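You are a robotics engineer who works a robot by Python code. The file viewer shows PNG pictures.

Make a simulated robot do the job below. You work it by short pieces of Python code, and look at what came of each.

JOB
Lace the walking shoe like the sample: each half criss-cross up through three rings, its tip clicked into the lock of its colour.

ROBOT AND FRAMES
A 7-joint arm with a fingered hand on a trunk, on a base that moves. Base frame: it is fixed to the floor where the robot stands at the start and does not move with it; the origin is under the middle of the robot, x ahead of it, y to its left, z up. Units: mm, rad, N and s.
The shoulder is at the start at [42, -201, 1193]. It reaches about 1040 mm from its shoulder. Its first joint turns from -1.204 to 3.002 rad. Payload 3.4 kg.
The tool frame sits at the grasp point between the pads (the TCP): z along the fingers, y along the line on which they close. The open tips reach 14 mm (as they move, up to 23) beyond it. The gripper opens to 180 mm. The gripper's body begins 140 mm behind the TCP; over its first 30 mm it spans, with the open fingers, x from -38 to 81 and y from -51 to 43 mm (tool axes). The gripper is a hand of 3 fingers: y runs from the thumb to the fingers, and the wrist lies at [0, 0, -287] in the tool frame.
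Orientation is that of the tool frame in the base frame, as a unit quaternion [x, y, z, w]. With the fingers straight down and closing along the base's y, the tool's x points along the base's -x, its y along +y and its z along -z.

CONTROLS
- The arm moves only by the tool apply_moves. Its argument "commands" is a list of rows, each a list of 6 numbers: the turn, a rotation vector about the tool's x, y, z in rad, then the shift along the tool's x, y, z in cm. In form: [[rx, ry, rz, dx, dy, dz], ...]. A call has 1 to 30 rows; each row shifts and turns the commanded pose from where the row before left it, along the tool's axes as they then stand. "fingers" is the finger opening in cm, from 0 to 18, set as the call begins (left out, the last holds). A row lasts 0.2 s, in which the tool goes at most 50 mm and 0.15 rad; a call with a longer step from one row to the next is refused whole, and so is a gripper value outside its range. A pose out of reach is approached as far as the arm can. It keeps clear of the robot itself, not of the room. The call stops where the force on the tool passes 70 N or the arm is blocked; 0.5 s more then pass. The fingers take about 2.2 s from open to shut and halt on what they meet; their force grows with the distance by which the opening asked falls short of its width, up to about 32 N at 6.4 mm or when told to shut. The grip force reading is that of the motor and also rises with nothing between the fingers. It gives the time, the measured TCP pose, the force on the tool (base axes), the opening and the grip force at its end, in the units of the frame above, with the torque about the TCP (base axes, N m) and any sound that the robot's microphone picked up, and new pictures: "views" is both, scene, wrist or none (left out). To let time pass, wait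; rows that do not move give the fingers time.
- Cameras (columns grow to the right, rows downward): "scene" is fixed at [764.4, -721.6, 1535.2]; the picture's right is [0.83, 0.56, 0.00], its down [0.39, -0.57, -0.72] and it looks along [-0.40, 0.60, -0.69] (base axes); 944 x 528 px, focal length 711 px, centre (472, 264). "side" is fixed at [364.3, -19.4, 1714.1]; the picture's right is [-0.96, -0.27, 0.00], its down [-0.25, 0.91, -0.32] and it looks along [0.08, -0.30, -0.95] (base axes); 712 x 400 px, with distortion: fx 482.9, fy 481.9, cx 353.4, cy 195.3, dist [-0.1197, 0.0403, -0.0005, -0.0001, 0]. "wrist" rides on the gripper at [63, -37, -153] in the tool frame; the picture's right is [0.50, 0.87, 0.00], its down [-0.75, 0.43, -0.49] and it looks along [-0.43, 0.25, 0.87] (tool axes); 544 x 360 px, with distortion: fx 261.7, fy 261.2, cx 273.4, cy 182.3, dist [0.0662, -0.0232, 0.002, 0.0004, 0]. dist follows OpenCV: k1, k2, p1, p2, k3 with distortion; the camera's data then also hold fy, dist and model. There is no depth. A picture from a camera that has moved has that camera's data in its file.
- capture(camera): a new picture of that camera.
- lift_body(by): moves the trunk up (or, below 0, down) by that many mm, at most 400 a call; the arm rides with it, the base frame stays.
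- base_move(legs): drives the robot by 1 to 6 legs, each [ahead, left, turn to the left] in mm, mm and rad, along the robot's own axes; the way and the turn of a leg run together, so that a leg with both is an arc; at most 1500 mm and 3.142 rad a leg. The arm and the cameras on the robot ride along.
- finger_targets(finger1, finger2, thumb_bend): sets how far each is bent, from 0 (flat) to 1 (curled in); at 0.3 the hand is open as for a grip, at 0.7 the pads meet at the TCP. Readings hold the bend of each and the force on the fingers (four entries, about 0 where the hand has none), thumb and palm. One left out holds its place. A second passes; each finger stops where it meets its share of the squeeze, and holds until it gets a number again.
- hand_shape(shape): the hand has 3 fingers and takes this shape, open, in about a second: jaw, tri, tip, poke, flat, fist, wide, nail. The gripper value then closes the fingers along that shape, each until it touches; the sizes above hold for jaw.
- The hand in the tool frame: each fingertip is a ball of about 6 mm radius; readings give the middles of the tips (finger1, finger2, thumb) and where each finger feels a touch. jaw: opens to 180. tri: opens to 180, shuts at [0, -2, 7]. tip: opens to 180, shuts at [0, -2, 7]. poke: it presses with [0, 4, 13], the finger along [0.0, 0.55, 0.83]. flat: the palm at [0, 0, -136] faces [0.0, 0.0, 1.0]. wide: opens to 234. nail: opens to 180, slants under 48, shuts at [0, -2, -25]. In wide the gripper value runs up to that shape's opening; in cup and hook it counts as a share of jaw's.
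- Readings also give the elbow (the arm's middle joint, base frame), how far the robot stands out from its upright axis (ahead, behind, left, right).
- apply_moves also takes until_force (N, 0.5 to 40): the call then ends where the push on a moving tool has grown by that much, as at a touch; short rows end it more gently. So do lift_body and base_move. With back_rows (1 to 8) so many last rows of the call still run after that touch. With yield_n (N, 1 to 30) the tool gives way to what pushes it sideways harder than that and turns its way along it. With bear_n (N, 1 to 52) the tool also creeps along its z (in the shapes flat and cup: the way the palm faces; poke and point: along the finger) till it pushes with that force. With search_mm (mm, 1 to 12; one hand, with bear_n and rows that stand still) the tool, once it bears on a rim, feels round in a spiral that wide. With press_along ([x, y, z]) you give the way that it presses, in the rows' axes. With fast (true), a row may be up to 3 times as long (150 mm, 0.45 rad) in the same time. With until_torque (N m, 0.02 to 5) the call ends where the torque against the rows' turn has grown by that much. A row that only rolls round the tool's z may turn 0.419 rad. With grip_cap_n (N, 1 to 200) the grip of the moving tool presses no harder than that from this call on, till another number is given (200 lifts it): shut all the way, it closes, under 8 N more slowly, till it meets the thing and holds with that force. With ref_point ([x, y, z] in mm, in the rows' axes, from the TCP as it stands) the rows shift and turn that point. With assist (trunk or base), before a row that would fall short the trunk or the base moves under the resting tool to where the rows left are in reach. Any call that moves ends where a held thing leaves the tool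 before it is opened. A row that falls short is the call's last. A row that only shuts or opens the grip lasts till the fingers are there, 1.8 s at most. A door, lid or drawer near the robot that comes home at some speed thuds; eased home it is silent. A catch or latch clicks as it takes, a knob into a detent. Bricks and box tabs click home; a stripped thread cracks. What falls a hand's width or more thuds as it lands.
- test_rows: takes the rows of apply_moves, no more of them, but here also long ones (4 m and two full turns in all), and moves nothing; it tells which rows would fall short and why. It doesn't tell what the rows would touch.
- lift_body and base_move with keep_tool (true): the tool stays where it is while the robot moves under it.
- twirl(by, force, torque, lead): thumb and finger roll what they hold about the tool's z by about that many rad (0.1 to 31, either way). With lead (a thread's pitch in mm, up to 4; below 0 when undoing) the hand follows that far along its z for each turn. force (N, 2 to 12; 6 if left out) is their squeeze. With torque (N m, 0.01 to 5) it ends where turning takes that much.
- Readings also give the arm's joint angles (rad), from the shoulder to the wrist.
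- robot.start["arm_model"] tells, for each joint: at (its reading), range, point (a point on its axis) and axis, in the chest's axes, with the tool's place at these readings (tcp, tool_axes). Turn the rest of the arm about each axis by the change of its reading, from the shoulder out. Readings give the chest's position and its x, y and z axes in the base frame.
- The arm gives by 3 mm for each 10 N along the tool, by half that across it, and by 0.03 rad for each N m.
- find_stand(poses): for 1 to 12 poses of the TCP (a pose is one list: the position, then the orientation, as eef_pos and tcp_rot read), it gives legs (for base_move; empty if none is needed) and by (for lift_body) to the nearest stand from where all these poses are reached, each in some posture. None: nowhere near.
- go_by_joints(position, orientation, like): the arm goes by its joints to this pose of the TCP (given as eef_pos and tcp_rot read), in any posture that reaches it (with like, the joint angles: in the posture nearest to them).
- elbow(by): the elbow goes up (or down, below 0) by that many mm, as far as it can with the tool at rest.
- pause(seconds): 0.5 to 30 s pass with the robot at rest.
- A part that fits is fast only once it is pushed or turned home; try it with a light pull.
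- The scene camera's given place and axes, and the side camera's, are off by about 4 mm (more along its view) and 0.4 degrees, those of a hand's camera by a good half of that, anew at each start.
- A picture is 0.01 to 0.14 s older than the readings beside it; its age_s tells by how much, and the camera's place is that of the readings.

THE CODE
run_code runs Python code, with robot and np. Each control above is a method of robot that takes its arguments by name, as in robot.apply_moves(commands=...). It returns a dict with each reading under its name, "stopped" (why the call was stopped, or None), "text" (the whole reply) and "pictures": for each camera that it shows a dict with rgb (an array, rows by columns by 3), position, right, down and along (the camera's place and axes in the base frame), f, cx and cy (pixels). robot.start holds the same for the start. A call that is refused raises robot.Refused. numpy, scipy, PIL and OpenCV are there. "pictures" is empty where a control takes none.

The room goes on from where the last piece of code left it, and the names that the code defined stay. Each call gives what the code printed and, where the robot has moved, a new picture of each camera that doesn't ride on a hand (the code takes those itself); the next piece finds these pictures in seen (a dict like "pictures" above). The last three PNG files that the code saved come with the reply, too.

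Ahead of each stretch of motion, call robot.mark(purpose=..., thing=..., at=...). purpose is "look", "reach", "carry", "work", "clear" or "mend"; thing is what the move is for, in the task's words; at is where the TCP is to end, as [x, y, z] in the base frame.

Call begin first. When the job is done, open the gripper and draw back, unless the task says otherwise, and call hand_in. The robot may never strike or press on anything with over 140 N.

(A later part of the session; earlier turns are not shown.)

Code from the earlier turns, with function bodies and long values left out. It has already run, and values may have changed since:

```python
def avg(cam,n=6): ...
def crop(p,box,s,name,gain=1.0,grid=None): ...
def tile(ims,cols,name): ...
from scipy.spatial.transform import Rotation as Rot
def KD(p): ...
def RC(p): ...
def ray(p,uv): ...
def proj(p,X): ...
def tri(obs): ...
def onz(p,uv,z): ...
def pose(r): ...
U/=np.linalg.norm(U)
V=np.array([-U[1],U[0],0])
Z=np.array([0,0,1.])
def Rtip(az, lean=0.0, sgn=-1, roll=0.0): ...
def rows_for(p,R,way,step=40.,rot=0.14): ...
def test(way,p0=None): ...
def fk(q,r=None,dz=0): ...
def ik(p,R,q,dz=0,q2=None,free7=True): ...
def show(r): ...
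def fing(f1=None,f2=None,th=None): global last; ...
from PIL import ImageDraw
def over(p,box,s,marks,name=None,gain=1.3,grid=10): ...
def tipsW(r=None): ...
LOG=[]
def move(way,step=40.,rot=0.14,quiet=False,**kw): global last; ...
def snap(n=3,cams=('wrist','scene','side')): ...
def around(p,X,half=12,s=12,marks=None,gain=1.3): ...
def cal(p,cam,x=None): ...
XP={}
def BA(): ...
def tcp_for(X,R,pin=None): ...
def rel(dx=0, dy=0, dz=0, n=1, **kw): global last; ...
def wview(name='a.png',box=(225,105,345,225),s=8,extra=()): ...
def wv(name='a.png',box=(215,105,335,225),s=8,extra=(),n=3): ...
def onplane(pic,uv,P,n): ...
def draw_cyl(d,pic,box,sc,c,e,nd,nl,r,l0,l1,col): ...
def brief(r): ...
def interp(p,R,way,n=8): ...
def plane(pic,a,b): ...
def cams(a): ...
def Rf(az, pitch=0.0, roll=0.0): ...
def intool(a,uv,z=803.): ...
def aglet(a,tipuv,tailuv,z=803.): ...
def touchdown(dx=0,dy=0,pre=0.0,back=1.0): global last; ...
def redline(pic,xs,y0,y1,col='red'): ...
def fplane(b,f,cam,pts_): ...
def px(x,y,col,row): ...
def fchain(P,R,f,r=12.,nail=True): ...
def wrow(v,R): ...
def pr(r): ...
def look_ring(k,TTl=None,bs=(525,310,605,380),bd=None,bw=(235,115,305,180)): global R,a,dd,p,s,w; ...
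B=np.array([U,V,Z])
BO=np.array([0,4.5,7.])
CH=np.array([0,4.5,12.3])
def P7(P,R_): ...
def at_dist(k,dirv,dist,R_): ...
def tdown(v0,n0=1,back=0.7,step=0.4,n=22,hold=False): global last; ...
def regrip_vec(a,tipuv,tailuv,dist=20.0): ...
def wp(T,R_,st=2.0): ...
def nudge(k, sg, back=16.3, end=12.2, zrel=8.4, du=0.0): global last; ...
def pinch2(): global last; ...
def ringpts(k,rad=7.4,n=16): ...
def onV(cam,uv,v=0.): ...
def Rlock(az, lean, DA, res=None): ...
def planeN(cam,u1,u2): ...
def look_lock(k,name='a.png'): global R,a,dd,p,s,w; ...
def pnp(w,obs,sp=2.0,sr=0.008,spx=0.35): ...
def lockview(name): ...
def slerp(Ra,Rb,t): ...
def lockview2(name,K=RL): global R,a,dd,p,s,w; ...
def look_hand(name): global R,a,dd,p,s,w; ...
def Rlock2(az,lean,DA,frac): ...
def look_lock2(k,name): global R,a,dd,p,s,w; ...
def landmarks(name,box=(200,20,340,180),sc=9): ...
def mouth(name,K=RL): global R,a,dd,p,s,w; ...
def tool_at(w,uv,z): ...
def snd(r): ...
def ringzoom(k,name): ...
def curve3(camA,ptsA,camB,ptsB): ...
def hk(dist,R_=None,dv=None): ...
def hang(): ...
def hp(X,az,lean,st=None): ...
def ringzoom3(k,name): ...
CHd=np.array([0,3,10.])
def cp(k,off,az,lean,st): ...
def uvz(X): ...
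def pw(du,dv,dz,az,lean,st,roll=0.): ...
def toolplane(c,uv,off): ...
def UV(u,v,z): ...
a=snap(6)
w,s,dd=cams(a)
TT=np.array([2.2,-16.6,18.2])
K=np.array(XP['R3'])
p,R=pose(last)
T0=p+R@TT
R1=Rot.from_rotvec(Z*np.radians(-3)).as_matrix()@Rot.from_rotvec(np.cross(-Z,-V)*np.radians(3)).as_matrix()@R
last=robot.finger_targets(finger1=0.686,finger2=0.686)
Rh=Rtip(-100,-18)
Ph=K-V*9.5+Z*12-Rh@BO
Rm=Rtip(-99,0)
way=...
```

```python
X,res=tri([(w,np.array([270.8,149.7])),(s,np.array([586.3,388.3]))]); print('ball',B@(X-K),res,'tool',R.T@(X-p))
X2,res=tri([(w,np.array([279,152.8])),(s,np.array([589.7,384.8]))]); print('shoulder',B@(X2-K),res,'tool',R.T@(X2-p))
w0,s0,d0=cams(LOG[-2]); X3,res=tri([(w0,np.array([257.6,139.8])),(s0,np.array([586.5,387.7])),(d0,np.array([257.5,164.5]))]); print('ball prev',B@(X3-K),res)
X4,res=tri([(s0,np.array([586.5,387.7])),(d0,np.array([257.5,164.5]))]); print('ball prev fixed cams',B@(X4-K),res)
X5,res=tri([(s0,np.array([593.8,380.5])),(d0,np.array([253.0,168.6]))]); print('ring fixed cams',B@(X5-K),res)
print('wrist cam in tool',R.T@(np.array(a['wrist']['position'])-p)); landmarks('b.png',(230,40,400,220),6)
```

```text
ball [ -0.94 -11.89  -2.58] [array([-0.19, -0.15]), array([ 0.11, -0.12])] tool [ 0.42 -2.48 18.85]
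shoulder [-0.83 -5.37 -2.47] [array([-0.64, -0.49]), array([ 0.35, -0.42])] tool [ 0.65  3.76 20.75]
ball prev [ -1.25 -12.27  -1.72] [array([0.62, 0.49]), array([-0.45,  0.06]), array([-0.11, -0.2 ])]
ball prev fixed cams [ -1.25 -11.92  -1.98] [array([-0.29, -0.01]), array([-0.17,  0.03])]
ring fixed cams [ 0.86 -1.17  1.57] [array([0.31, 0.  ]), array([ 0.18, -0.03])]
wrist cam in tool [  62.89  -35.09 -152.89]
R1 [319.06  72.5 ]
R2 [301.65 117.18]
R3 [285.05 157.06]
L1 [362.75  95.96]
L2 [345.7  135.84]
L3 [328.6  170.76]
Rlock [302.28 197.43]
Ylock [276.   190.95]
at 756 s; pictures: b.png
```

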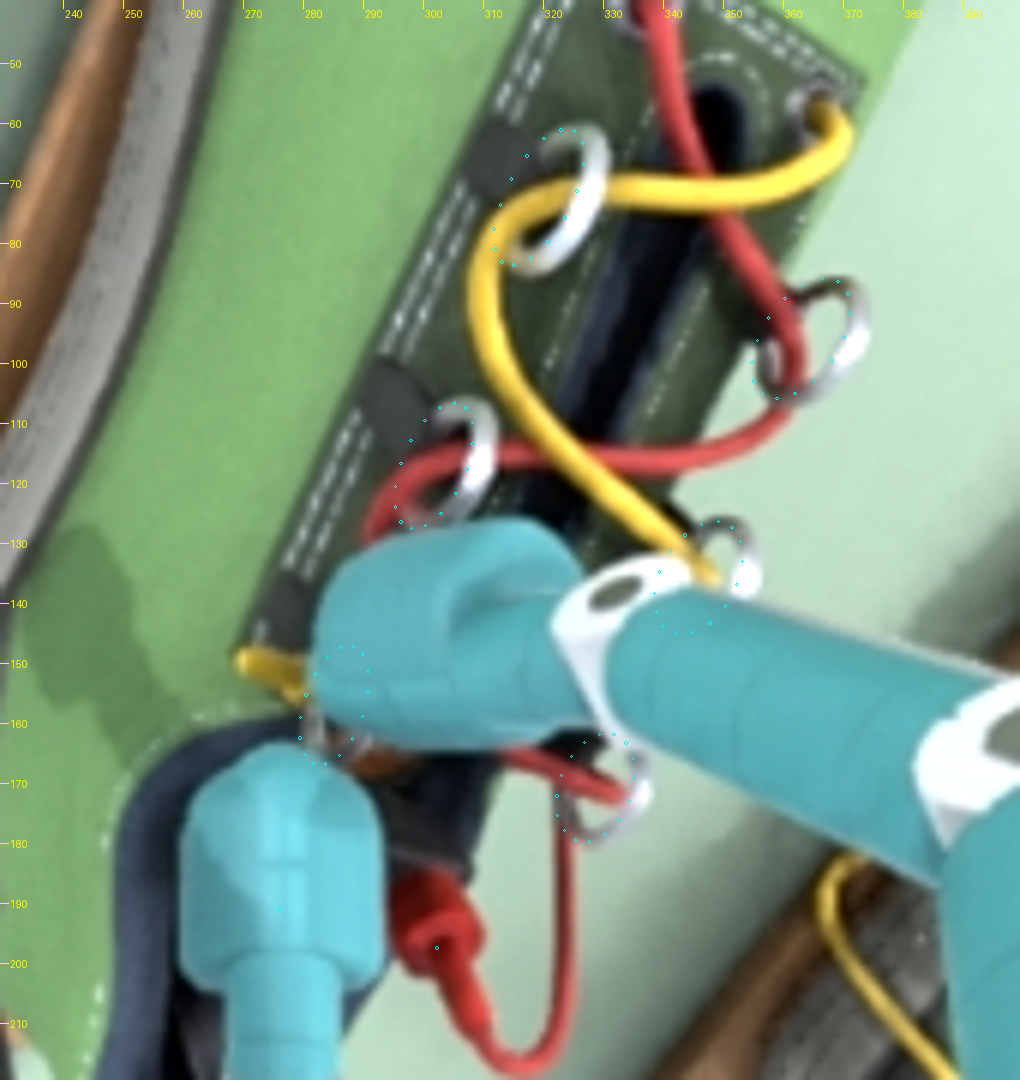

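```python
rows=[wrow(-U*0.6-V*1.7-Z*1.5,R)]+[wrow(-Z*1.2,R)]*7
last=robot.apply_moves(commands=rows,until_force=1.0); pr(last); print(last['force'])
last=robot.finger_targets(finger1=0.691,finger2=0.691); pr(last); print(last['force'])
look_ring('R3'); ringzoom3('R3','b.png'); print(B@(p+R@CH-K)); print('wrist cam in tool',R.T@(np.array(a['wrist']['position'])-p))
```

```text
t 757.6 None fingers pos [608.9, -285.1, 929.2] ff [0.1, 0.1, 0.1] gf 0.1 tips [[9.2, 5.2, 7.0], [-9.5, 4.6, 6.8], [0.1, -115.1, -1.0]] touch None
[0.1, 0.8, 0.5]
t 758.5 None fingers pos [608.9, -285.1, 929.1] ff [0.1, 0.0, 0.0] gf 0.0 tips [[6.6, 3.5, 6.6], [-7.8, 5.1, 6.7], [0.1, -115.1, -1.0]] touch None
[0.2, 0.2, -0.1]
[-1.6  -9.89 -4.02]
wrist cam in tool [  63.62  -34.63 -154.31]
at 759 s; pictures: scene, side, a.png, b.png
```

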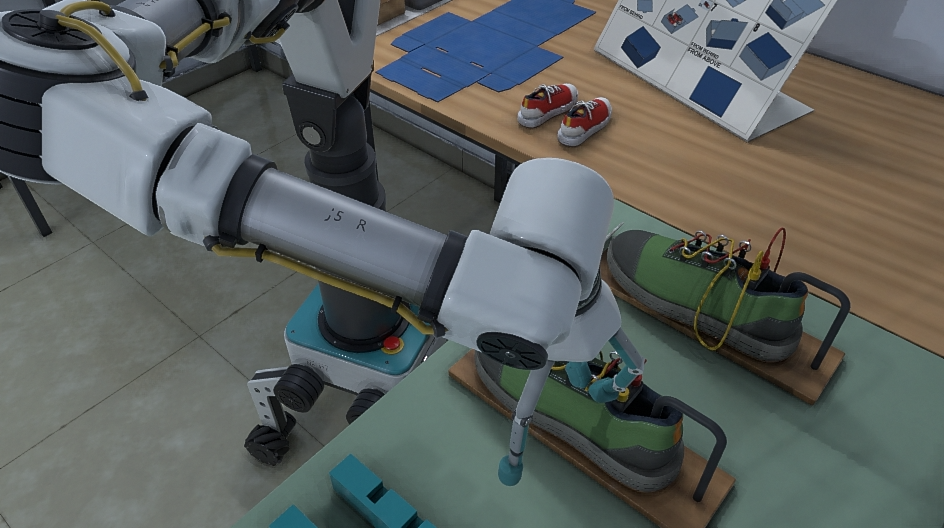

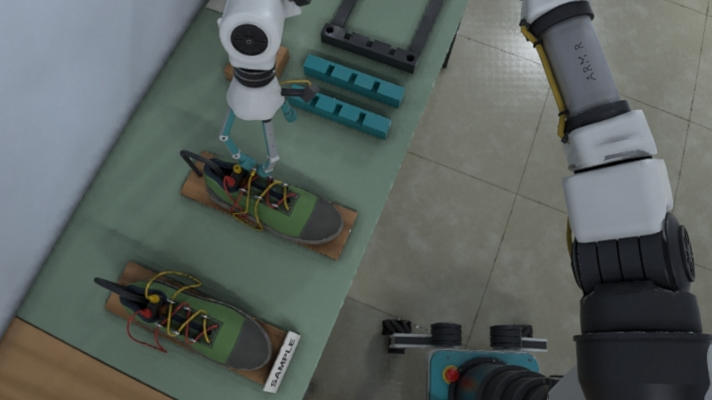

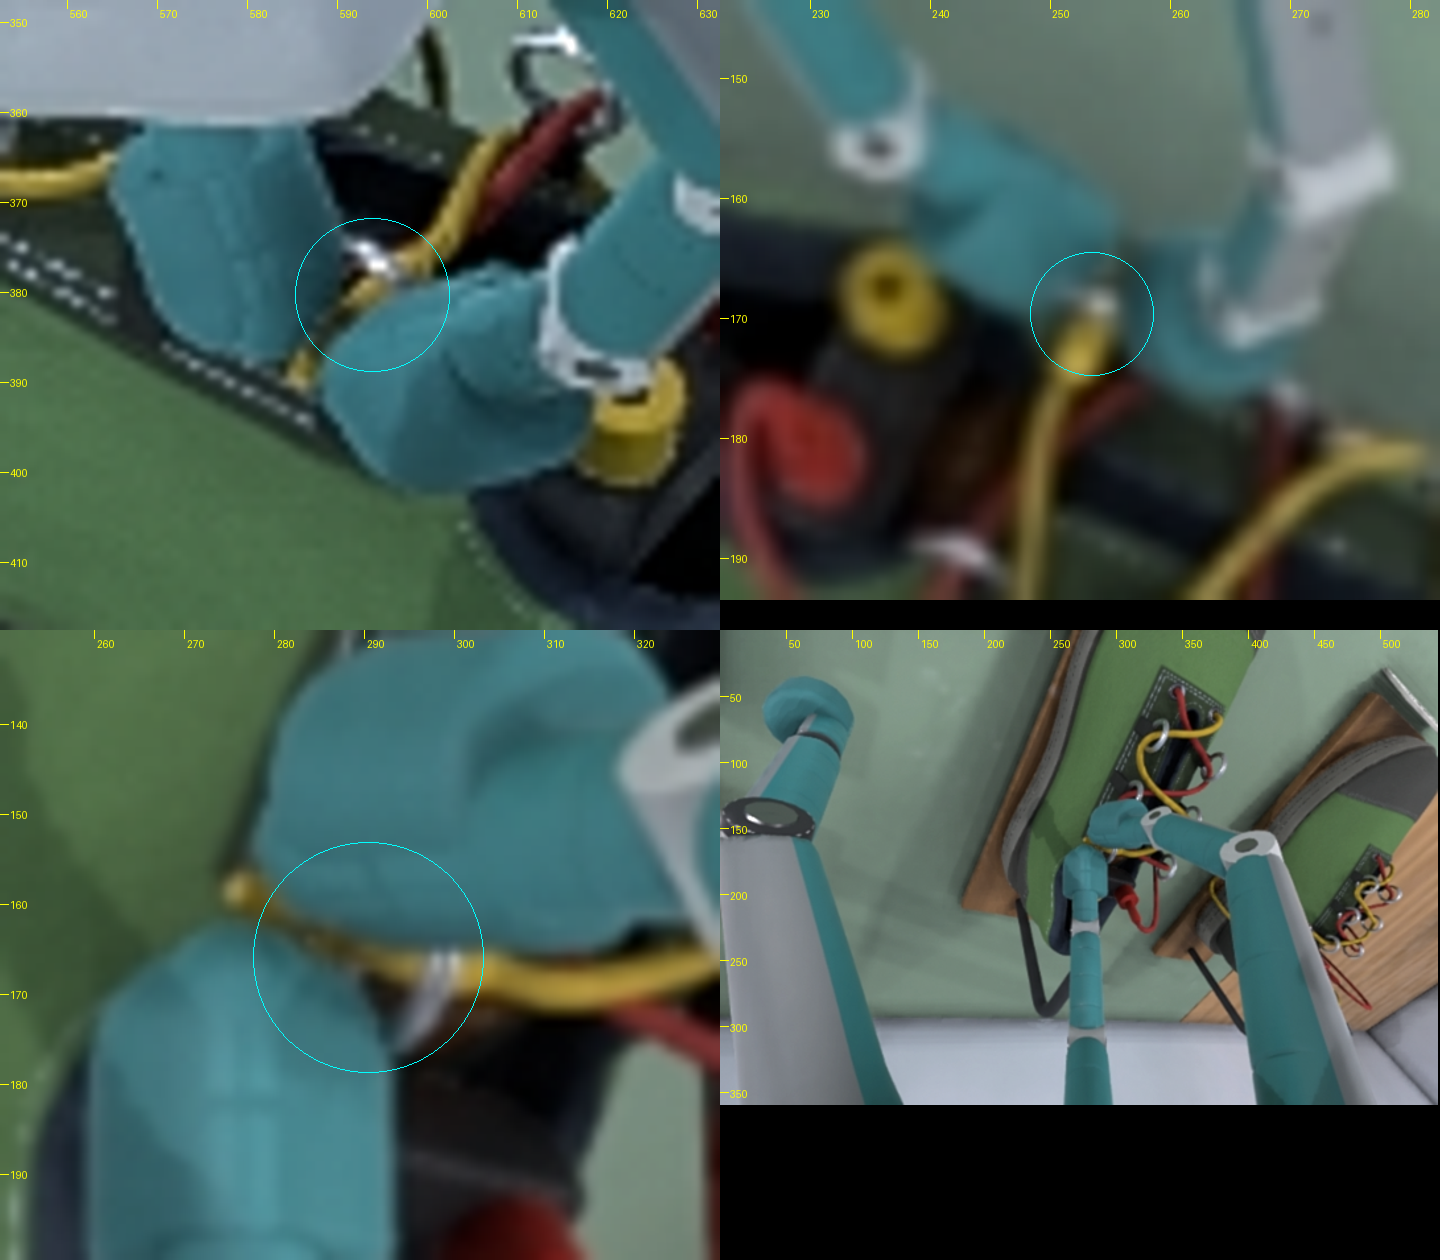

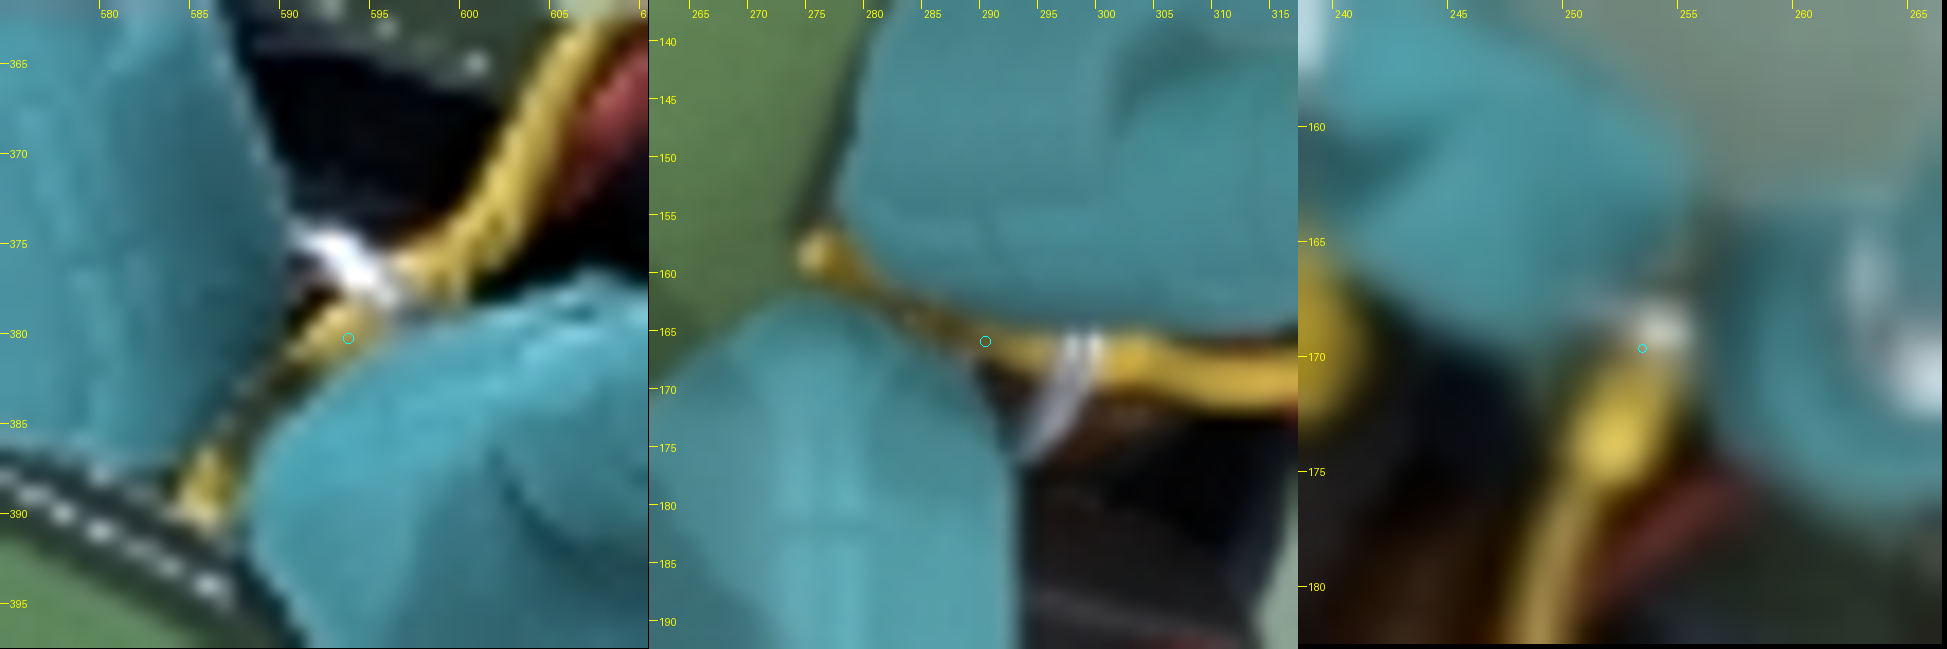

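```python
X,res=tri([(w,np.array([276.8,158.4])),(s,np.array([586.3,388.3]))]); print('ball',B@(X-K),res,'tool',R.T@(X-p))
last=robot.apply_moves(commands=[wrow(V*0.5,R)]*7,until_force=1.0); pr(last); print(last['force'])
look_ring('R3'); ringzoom3('R3','b.png'); print(B@(p+R@CH-K)); print('wrist cam in tool',R.T@(np.array(a['wrist']['position'])-p))
```

```text
ball [ -1.12 -11.36  -3.04] [array([-0.41, -0.3 ]), array([ 0.21, -0.26])] tool [-0.57  3.43 10.93]
t 761.0 stopped in row 7: the force on the tool changed by as much as was asked; the commanded pose now lies on the row's line, as far along as the tool got fingers pos [610.8, -281.8, 928.5] ff [1.9, 0.0, 0.0] gf 1.2 tips [[6.6, 3.5, 6.6], [-8.4, 4.6, 7.4], [0.1, -115.1, -1.0]] touch [[7.7, 9.5, 9.3], None, None]
[0.0, -1.3, 0.4]
[-0.12 -6.38 -4.62]
wrist cam in tool [  63.6   -36.52 -154.39]
at 761 s; pictures: scene, side, a.png, b.png
```

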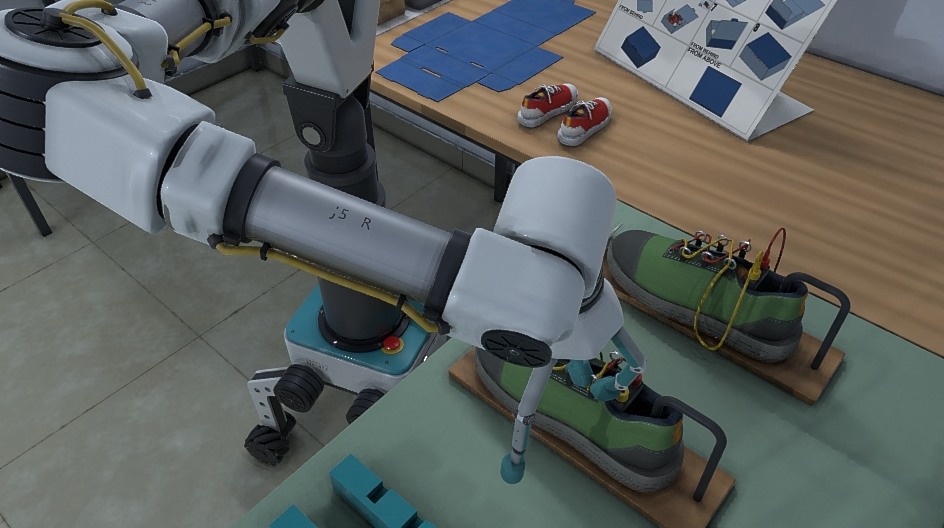

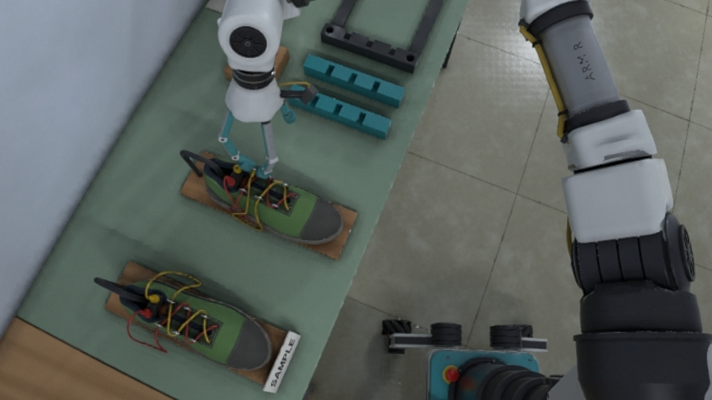

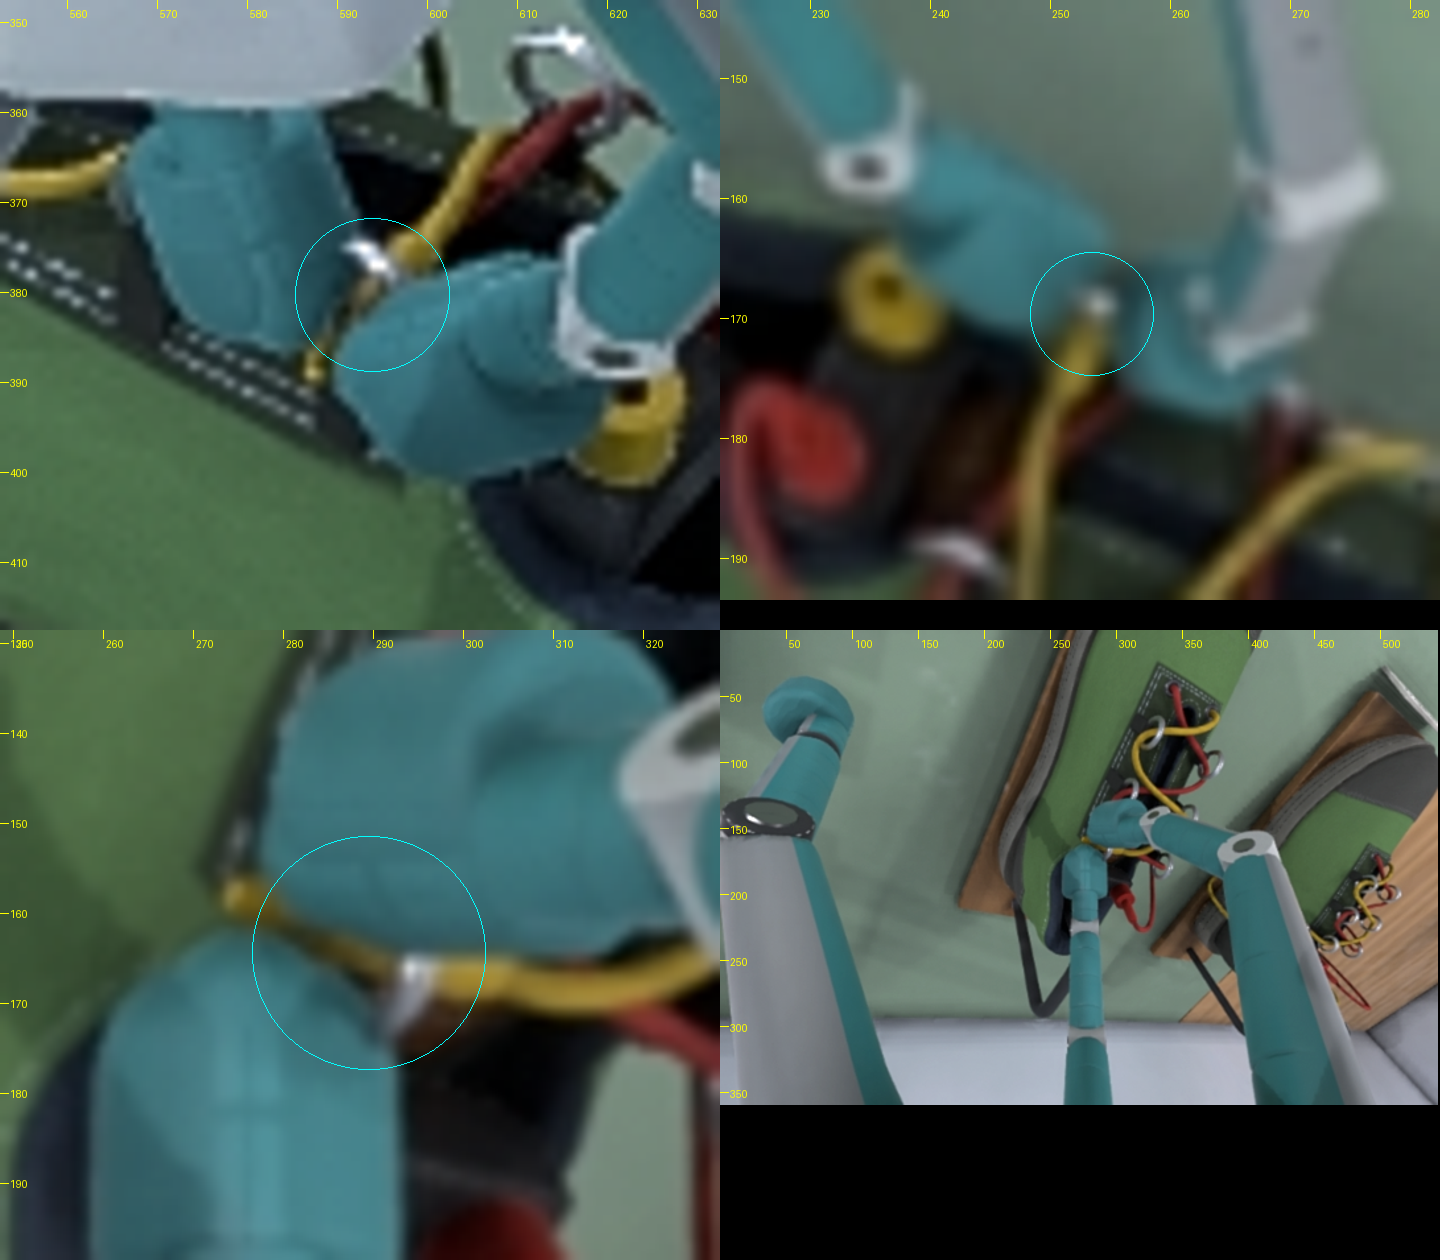

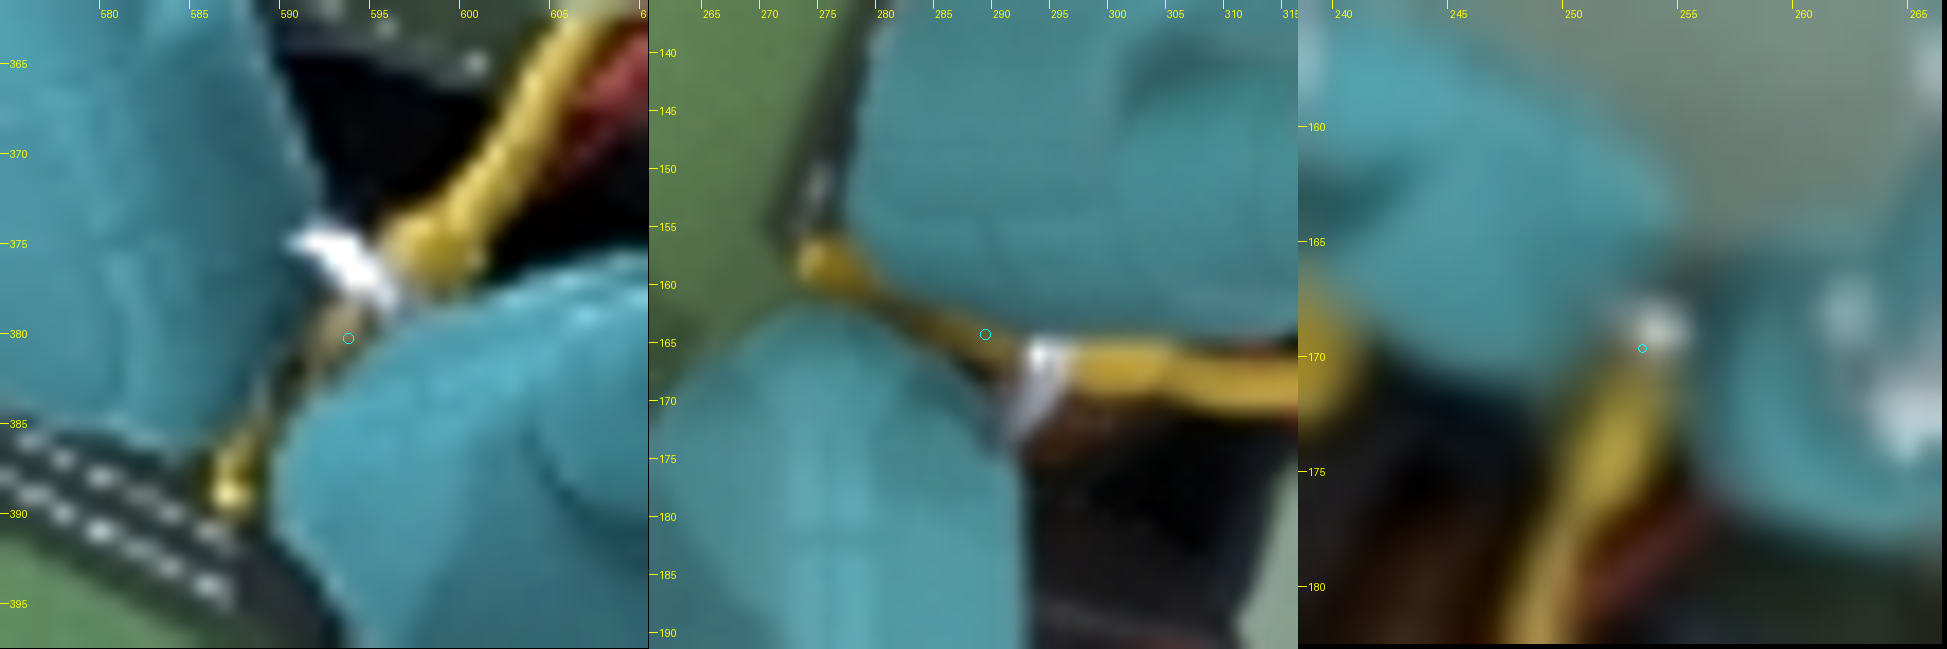

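```python
cs=[];ax=[]
for o in LOG[-40:]:
    if 'wrist' in o and 'eef_pos' in o['r']:
        p_,R_=pose(o['r']); c=cal(o['wrist'],'wrist'); cs.append(R_.T@(c['position']-p_)); ax.append([R_.T@c[k] for k in ('right','down','along')])
cs=np.array(cs); ax=np.array(ax); print(cs.mean(0),cs.std(0))
WT=dict(w); WT['position']=np.median(cs,0); M_=Rot.from_matrix(np.median(ax,0)).as_matrix(); WT['right'],WT['down'],WT['along']=M_
for X in [(0,4.5,12.3),(0,3,11),(0,1,10),(0,0,11),(0,5.7,13),(0,-16.6,18.2)]: print(X,proj(WT,X))
o,v=ray(WT,np.array([276.3,158.2]))
for z_ in (9,10,11,12,13): print(o+v*(z_-o[2])/v[2])
X,res=tri([(w,np.array([276.3,158.2])),(s,np.array([587.6,387.6]))]); print('ball',B@(X-K),res,'tool',R.T@(X-p))
# earlier outside pinches for comparison
ims=[]
for i,o in enumerate(LOG):
    r=o['r']
    if 'eef_pos' not in r or 'wrist' not in o: continue
    p_,R_=pose(r)
    for k in ('L1','L2','L3','R1','R2'):
        c=B@(p_+R_@CH-np.array(XP[k]))
        if abs(c[0])<4 and 4<abs(c[1])<11 and -7<c[2]<-1 and np.sign(c[1])==(1 if k[0]=='L' else -1): print(i,k,r['clock'],c,r['bend'],r['finger forces'][:2],r.get('touch')); 
```

```text
[  62.42  -37.56 -154.1 ] [0.83 0.93 0.81]
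(0, 4.5, 12.3) [281.07 158.33]
(0, 3, 11) [279.25 158.12]
(0, 1, 10) [276.75 157.39]
(0, 0, 11) [275.48 156.13]
(0, 5.7, 13) [282.52 158.7 ]
(0, -16.6, 18.2) [254.71 140.98]
[-0.29  0.8   9.  ]
[-0.68  1.03 10.  ]
[-1.06  1.27 11.  ]
[-1.45  1.5  12.  ]
[-1.83  1.74 13.  ]
ball [ -0.39 -10.39  -2.46] [array([-0.13, -0.1 ]), array([ 0.07, -0.08])] tool [0.06 1.33 9.02]
78 L1 195.0 [-0.65  8.61 -3.31] [0.69, 0.69, 0.17] [0.8, 0.1] [[24.0, 15.6, -4.6], None, None]
79 L1 197.6 [ 0.16  4.18 -2.88] [0.69, 0.69, 0.17] [0.9, 2.3] [[7.0, 10.9, 7.9], [-7.0, 9.8, 9.2], None]
81 L1 201.7 [-0.76  5.07 -2.68] [0.7, 0.7, 0.17] [3.4, 3.6] [[2.2, 5.2, 11.9], [-2.7, 3.6, 12.5], None]
82 L1 203.0 [-1.67  7.4  -4.2 ] [0.7, 0.7, 0.17] [3.3, 3.6] [[0.8, 5.9, 12.7], [-3.1, 5.2, 13.4], None]
102 R2 264.9 [-1.94 -8.23 -3.35] [0.68, 0.68, 0.17] [1.1, 0.6] [[6.6, 9.8, 9.2], [-8.5, 11.1, 10.3], None]
103 R2 267.2 [-2.   -7.74 -3.55] [0.7, 0.71, 0.17] [4.2, 3.3] [[3.3, 3.9, 12.1], [-1.4, 1.5, 12.7], None]
121 L3 322.6 [-0.28  4.94 -1.97] [0.69, 0.69, 0.17] [0.3, 0.1] [[5.8, 10.7, 9.1], None, None]
122 L3 325.8 [ 0.38  4.51 -4.07] [0.7, 0.7, 0.17] [3.9, 4.0] [[2.3, 4.1, 10.8], [-1.2, 3.9, 10.4], None]
204 R1 584.1 [ 0.35 -9.33 -3.53] [0.68, 0.68, 0.16] [0.0, 0.0] None
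205 R1 585.6 [ 0.32 -8.13 -2.53] [0.68, 0.68, 0.16] [0.2, 1.2] [None, [-23.7, 16.9, -3.1], None]
206 R1 588.2 [ 1.75 -7.65 -3.03] [0.69, 0.69, 0.16] [1.6, 0.1] [[8.0, 11.0, 7.8], None, None]
207 R1 591.2 [ 0.07 -6.25 -2.73] [0.7, 0.7, 0.16] [3.8, 3.8] [[3.0, 4.9, 12.8], [-1.3, 5.8, 14.0], None]
208 R1 593.9 [ 0.44 -6.8  -4.83] [0.7, 0.69, 0.16] [1.3, 0.1] [[7.1, 10.9, 8.3], None, None]
209 R1 593.9 [ 0.44 -6.8  -4.83] [0.7, 0.69, 0.16] [1.3, 0.1] [[7.1, 10.9, 8.3], None, None]
231 L2 667.7 [ 0.8   9.98 -4.89] [0.68, 0.68, 0.16] [0.0, 0.1] None
232 L2 670.8 [-0.91  4.23 -4.69] [0.68, 0.68, 0.16] [0.2, 1.4] [None, [-6.3, 9.9, 9.0], None]
234 L2 674.1 [-0.48  8.91 -3.19] [0.69, 0.7, 0.16] [3.4, 3.5] [[3.2, 2.5, 9.6], [-2.1, 1.6, 9.5], None]
at 761 s; pictures: none, as the robot has not moved
```

```python
ims=[]
for i in (79,81,102,103,121,122,206,207,232,234,len(LOG)-1):
    im=crop(LOG[i]['wrist'],(260,140,305,180),9,None,1.6,5); ImageDraw.Draw(im).text((200,340),str(i),fill=(255,255,255)); ims.append(im)
tile(ims,4,'a.png')
```

```text
at 761 s; pictures: a.png
```

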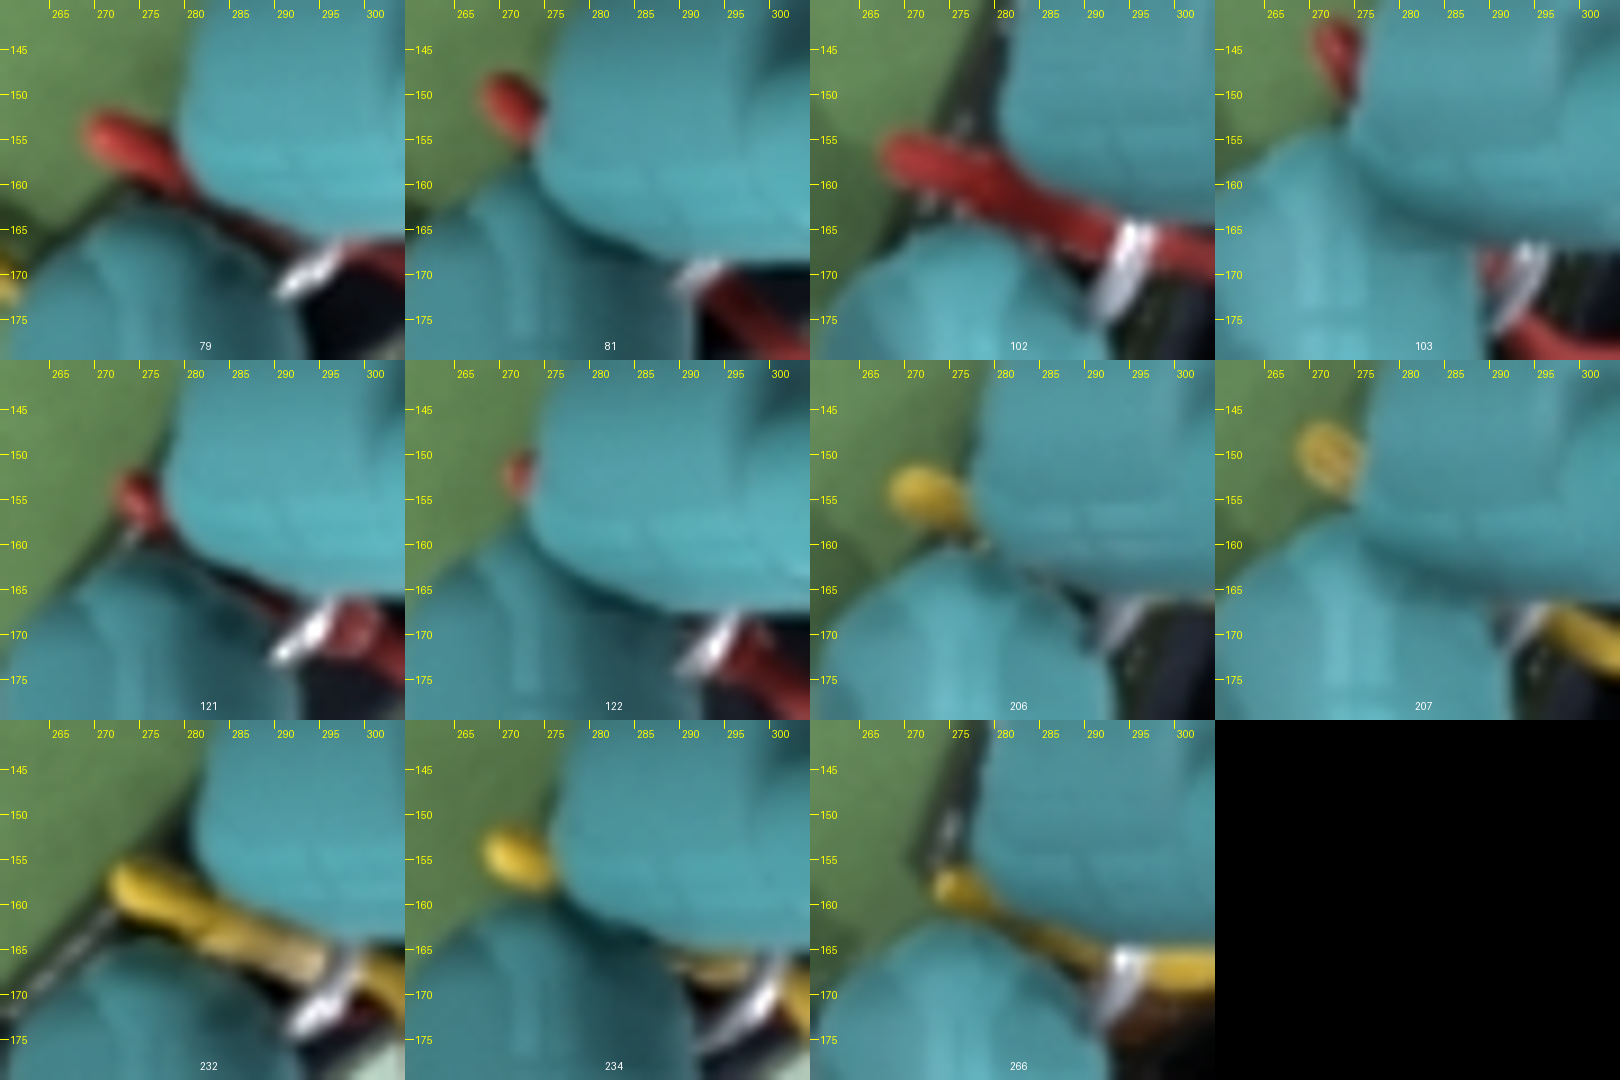

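```python
last=robot.apply_moves(commands=[wrow(Z*0.6,R)]); pr(last)
last=robot.finger_targets(finger1=0.703,finger2=0.703); pr(last); print(last['force'])
last=robot.finger_targets(finger1=0.728,finger2=0.728); pr(last); print(last['force'])
look_ring('R3'); ringzoom3('R3','b.png'); print(B@(p+R@CH-K))
```

```text
t 761.8 None fingers pos [610.9, -282.5, 929.1] ff [1.7, 0.0, 0.0] gf 0.9 tips [[7.1, 4.7, 8.0], [-8.4, 4.6, 7.4], [0.1, -115.1, -1.0]] touch [[6.5, 9.7, 9.0], None, None]
t 763.5 None fingers pos [610.9, -282.0, 929.9] ff [0.6, 0.7, 0.1] gf 0.8 tips [[7.0, 3.4, 6.3], [-3.7, 2.9, 7.8], [0.1, -115.1, -1.0]] touch [[2.9, 7.1, 9.5], [-1.3, 5.9, 11.0], None]
[0.6, -0.3, 0.7]
t 764.6 None fingers pos [610.8, -281.9, 929.7] ff [3.3, 3.4, 0.0] gf 3.3 tips [[5.0, 3.4, 6.9], [-3.4, 3.7, 6.6], [0.1, -115.1, -1.0]] touch [[2.0, 5.0, 12.4], [-0.2, 4.9, 12.0], None]
[-0.6, -0.6, 0.0]
[-0.11 -6.48 -3.42]
at 765 s; pictures: scene, side, a.png, b.png
```

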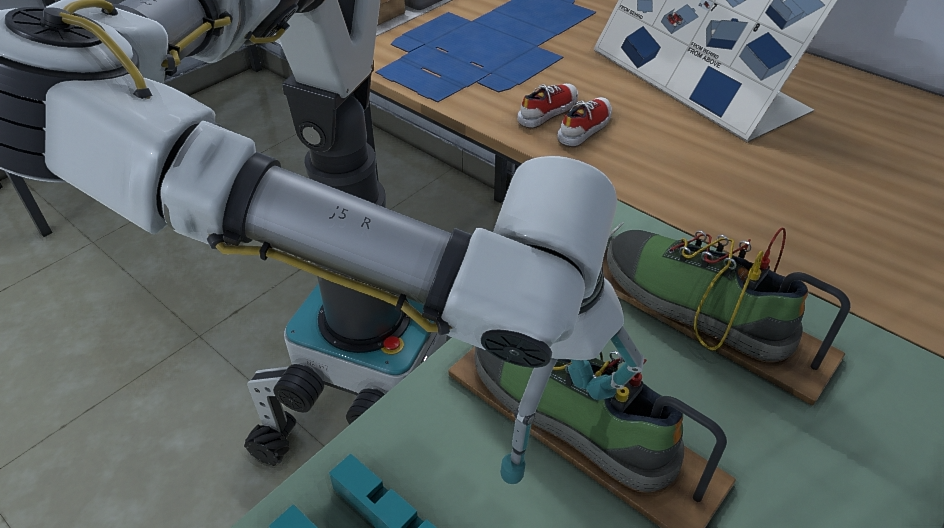

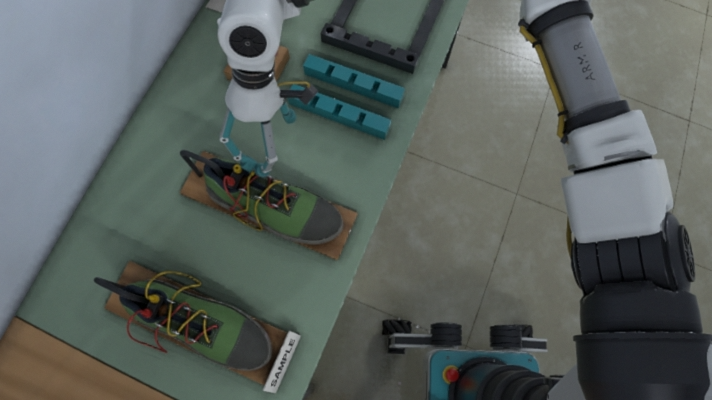

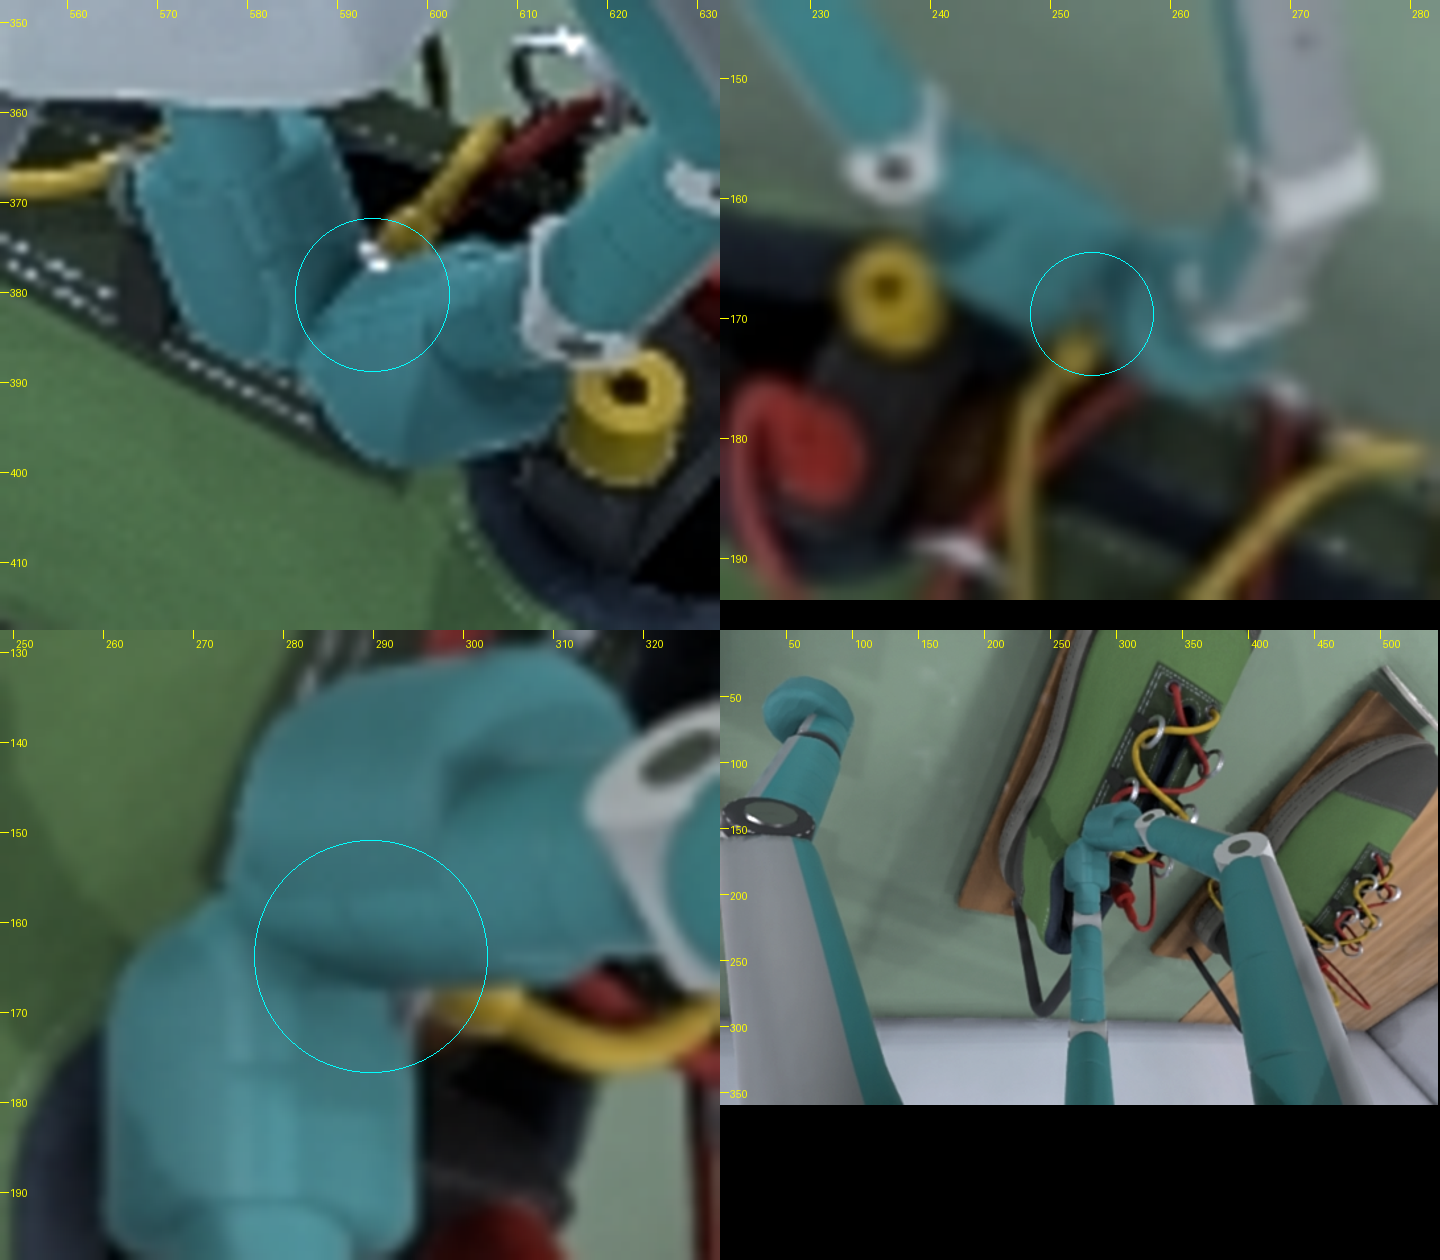

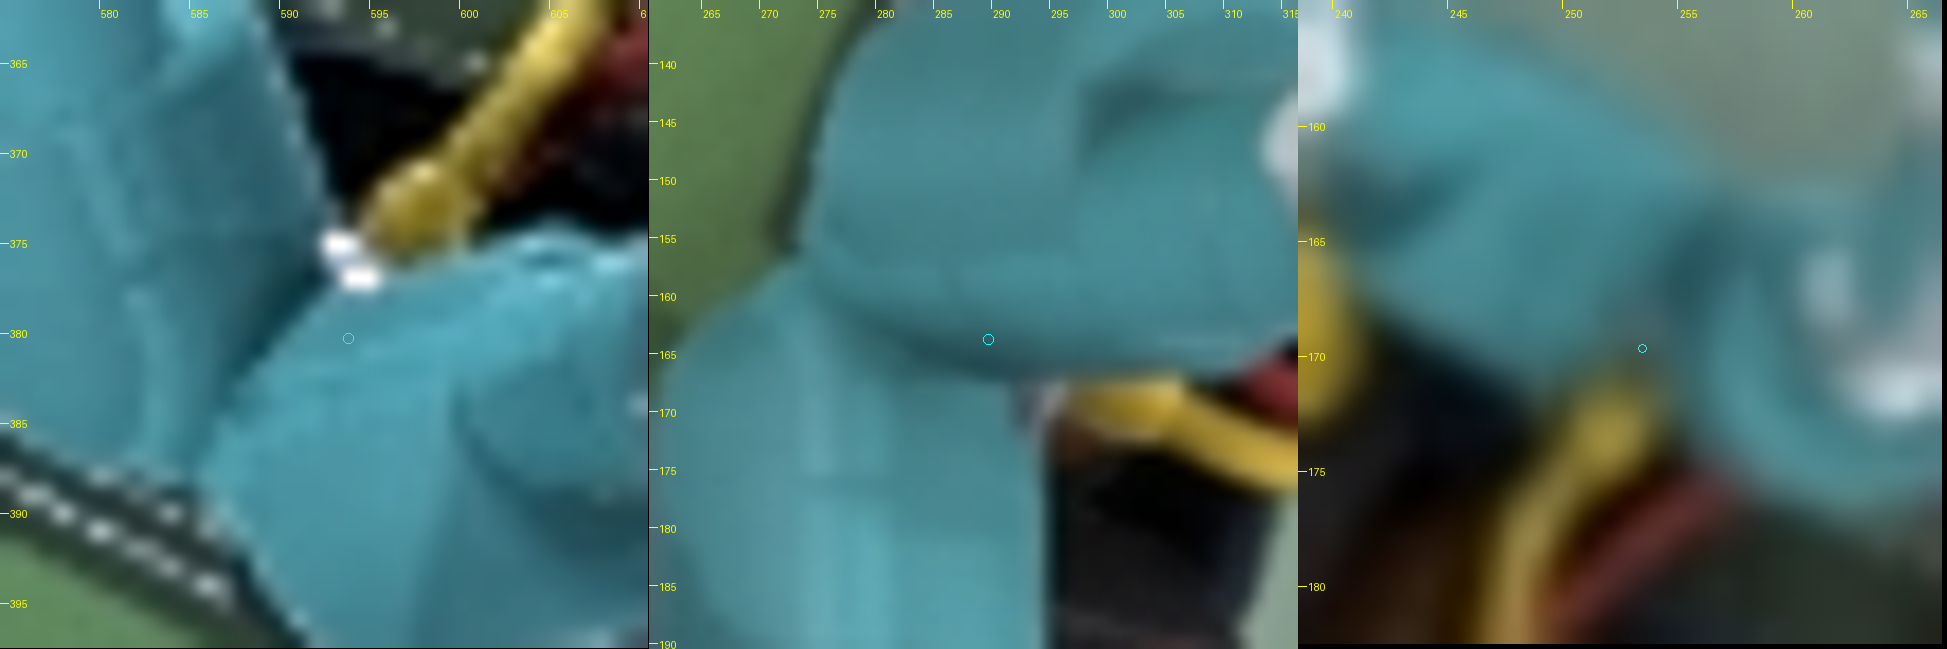

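```python
X,res=tri([(w,np.array([304.5,169.8])),(s,np.array([599.0,371.8])),(dd,np.array([251.6,174.3]))]); print('tail',B@(X-K),res)
Xt=R.T@(X-np.array(w['position']))+WT['position']; print('tool',Xt, np.linalg.norm(Xt-np.array([0.9,5,12.2])))
X,res=tri([(s,np.array([599.0,371.8])),(dd,np.array([251.6,174.3]))]); print('tail',B@(X-K),res)
print(B@(np.array(w['position'])+R@(np.array([0.9,5,12.2])-WT['position'])-K))
print(CHd)
```

```text
tail [-1.34 10.27  3.84] [array([-0.11, -0.85]), array([-0.24, -0.27]), array([-0.46, -0.12])]
tool [ 1.95 22.81 10.4 ] 17.931994798200044
tail [-1.54 10.26  3.22] [array([-0.48, -0.  ]), array([-0.29,  0.04])]
[-1.16 -6.17 -3.31]
[ 0.  3. 10.]
at 765 s; pictures: none, as the robot has not moved
```

```python
CHd=np.array([0.9,5,12.2]); print(B@(p+R@CHd-K))
way=[cp('R3',(-1.0,-11,-3.0),-100,-12,2.0),cp('R3',(-0.8,-19,-1.8),-99,-4,3.0),cp('R3',(-0.5,-30,0),-98,4,5.0),cp('R3',(0,-50,8),-97,14,10)]
way2=[cp('R3',(3,-110,55),-95,25,18),cp('R3',(8,-180,120),-93,28,18),cp('R3',(12,-238,166),-93,28,18)]
test([(x[0],x[1]) for x in way+way2])
robot.mark(purpose='work',thing='draw the yellow lace through the third right ring',at=[float(x) for x in way[-1][0]])
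move(way,rot=0.07,quiet=True); pr(last); print(snd(last),last['force'])
a=snap(6); w,s,dd=cams(a); p,R=pose(last)
tile([crop(a['scene'],(520,330,650,450),7,None,1.4,10),crop(a['side'],(200,110,320,240),6.5,None,1.3,20),crop(a['wrist'],(240,110,420,250),5,None,1.2,20)],2,'a.png')
```

```text
[-0.98 -5.99 -3.17]
every row is in reach
fingertips at the last pose, as now bent (base frame): [[591.0, -505.0, 1094.0], [599.0, -505.0, 1094.0], [591.0, -606.0, 1156.0]]
  err [-0.85  1.18  0.07] [0.08 0.07 0.06]
t 767.7 None fingers pos [606.8, -318.0, 943.9] ff [3.8, 3.5, 0.0] gf 3.4 tips [[5.0, 3.4, 6.9], [-3.4, 3.7, 6.6], [0.1, -115.1, -1.0]] touch [[2.2, 5.4, 12.1], [-1.0, 4.7, 12.6], None]
[] [0.3, 0.1, 0.2]
at 768 s; pictures: scene, side, a.png
```

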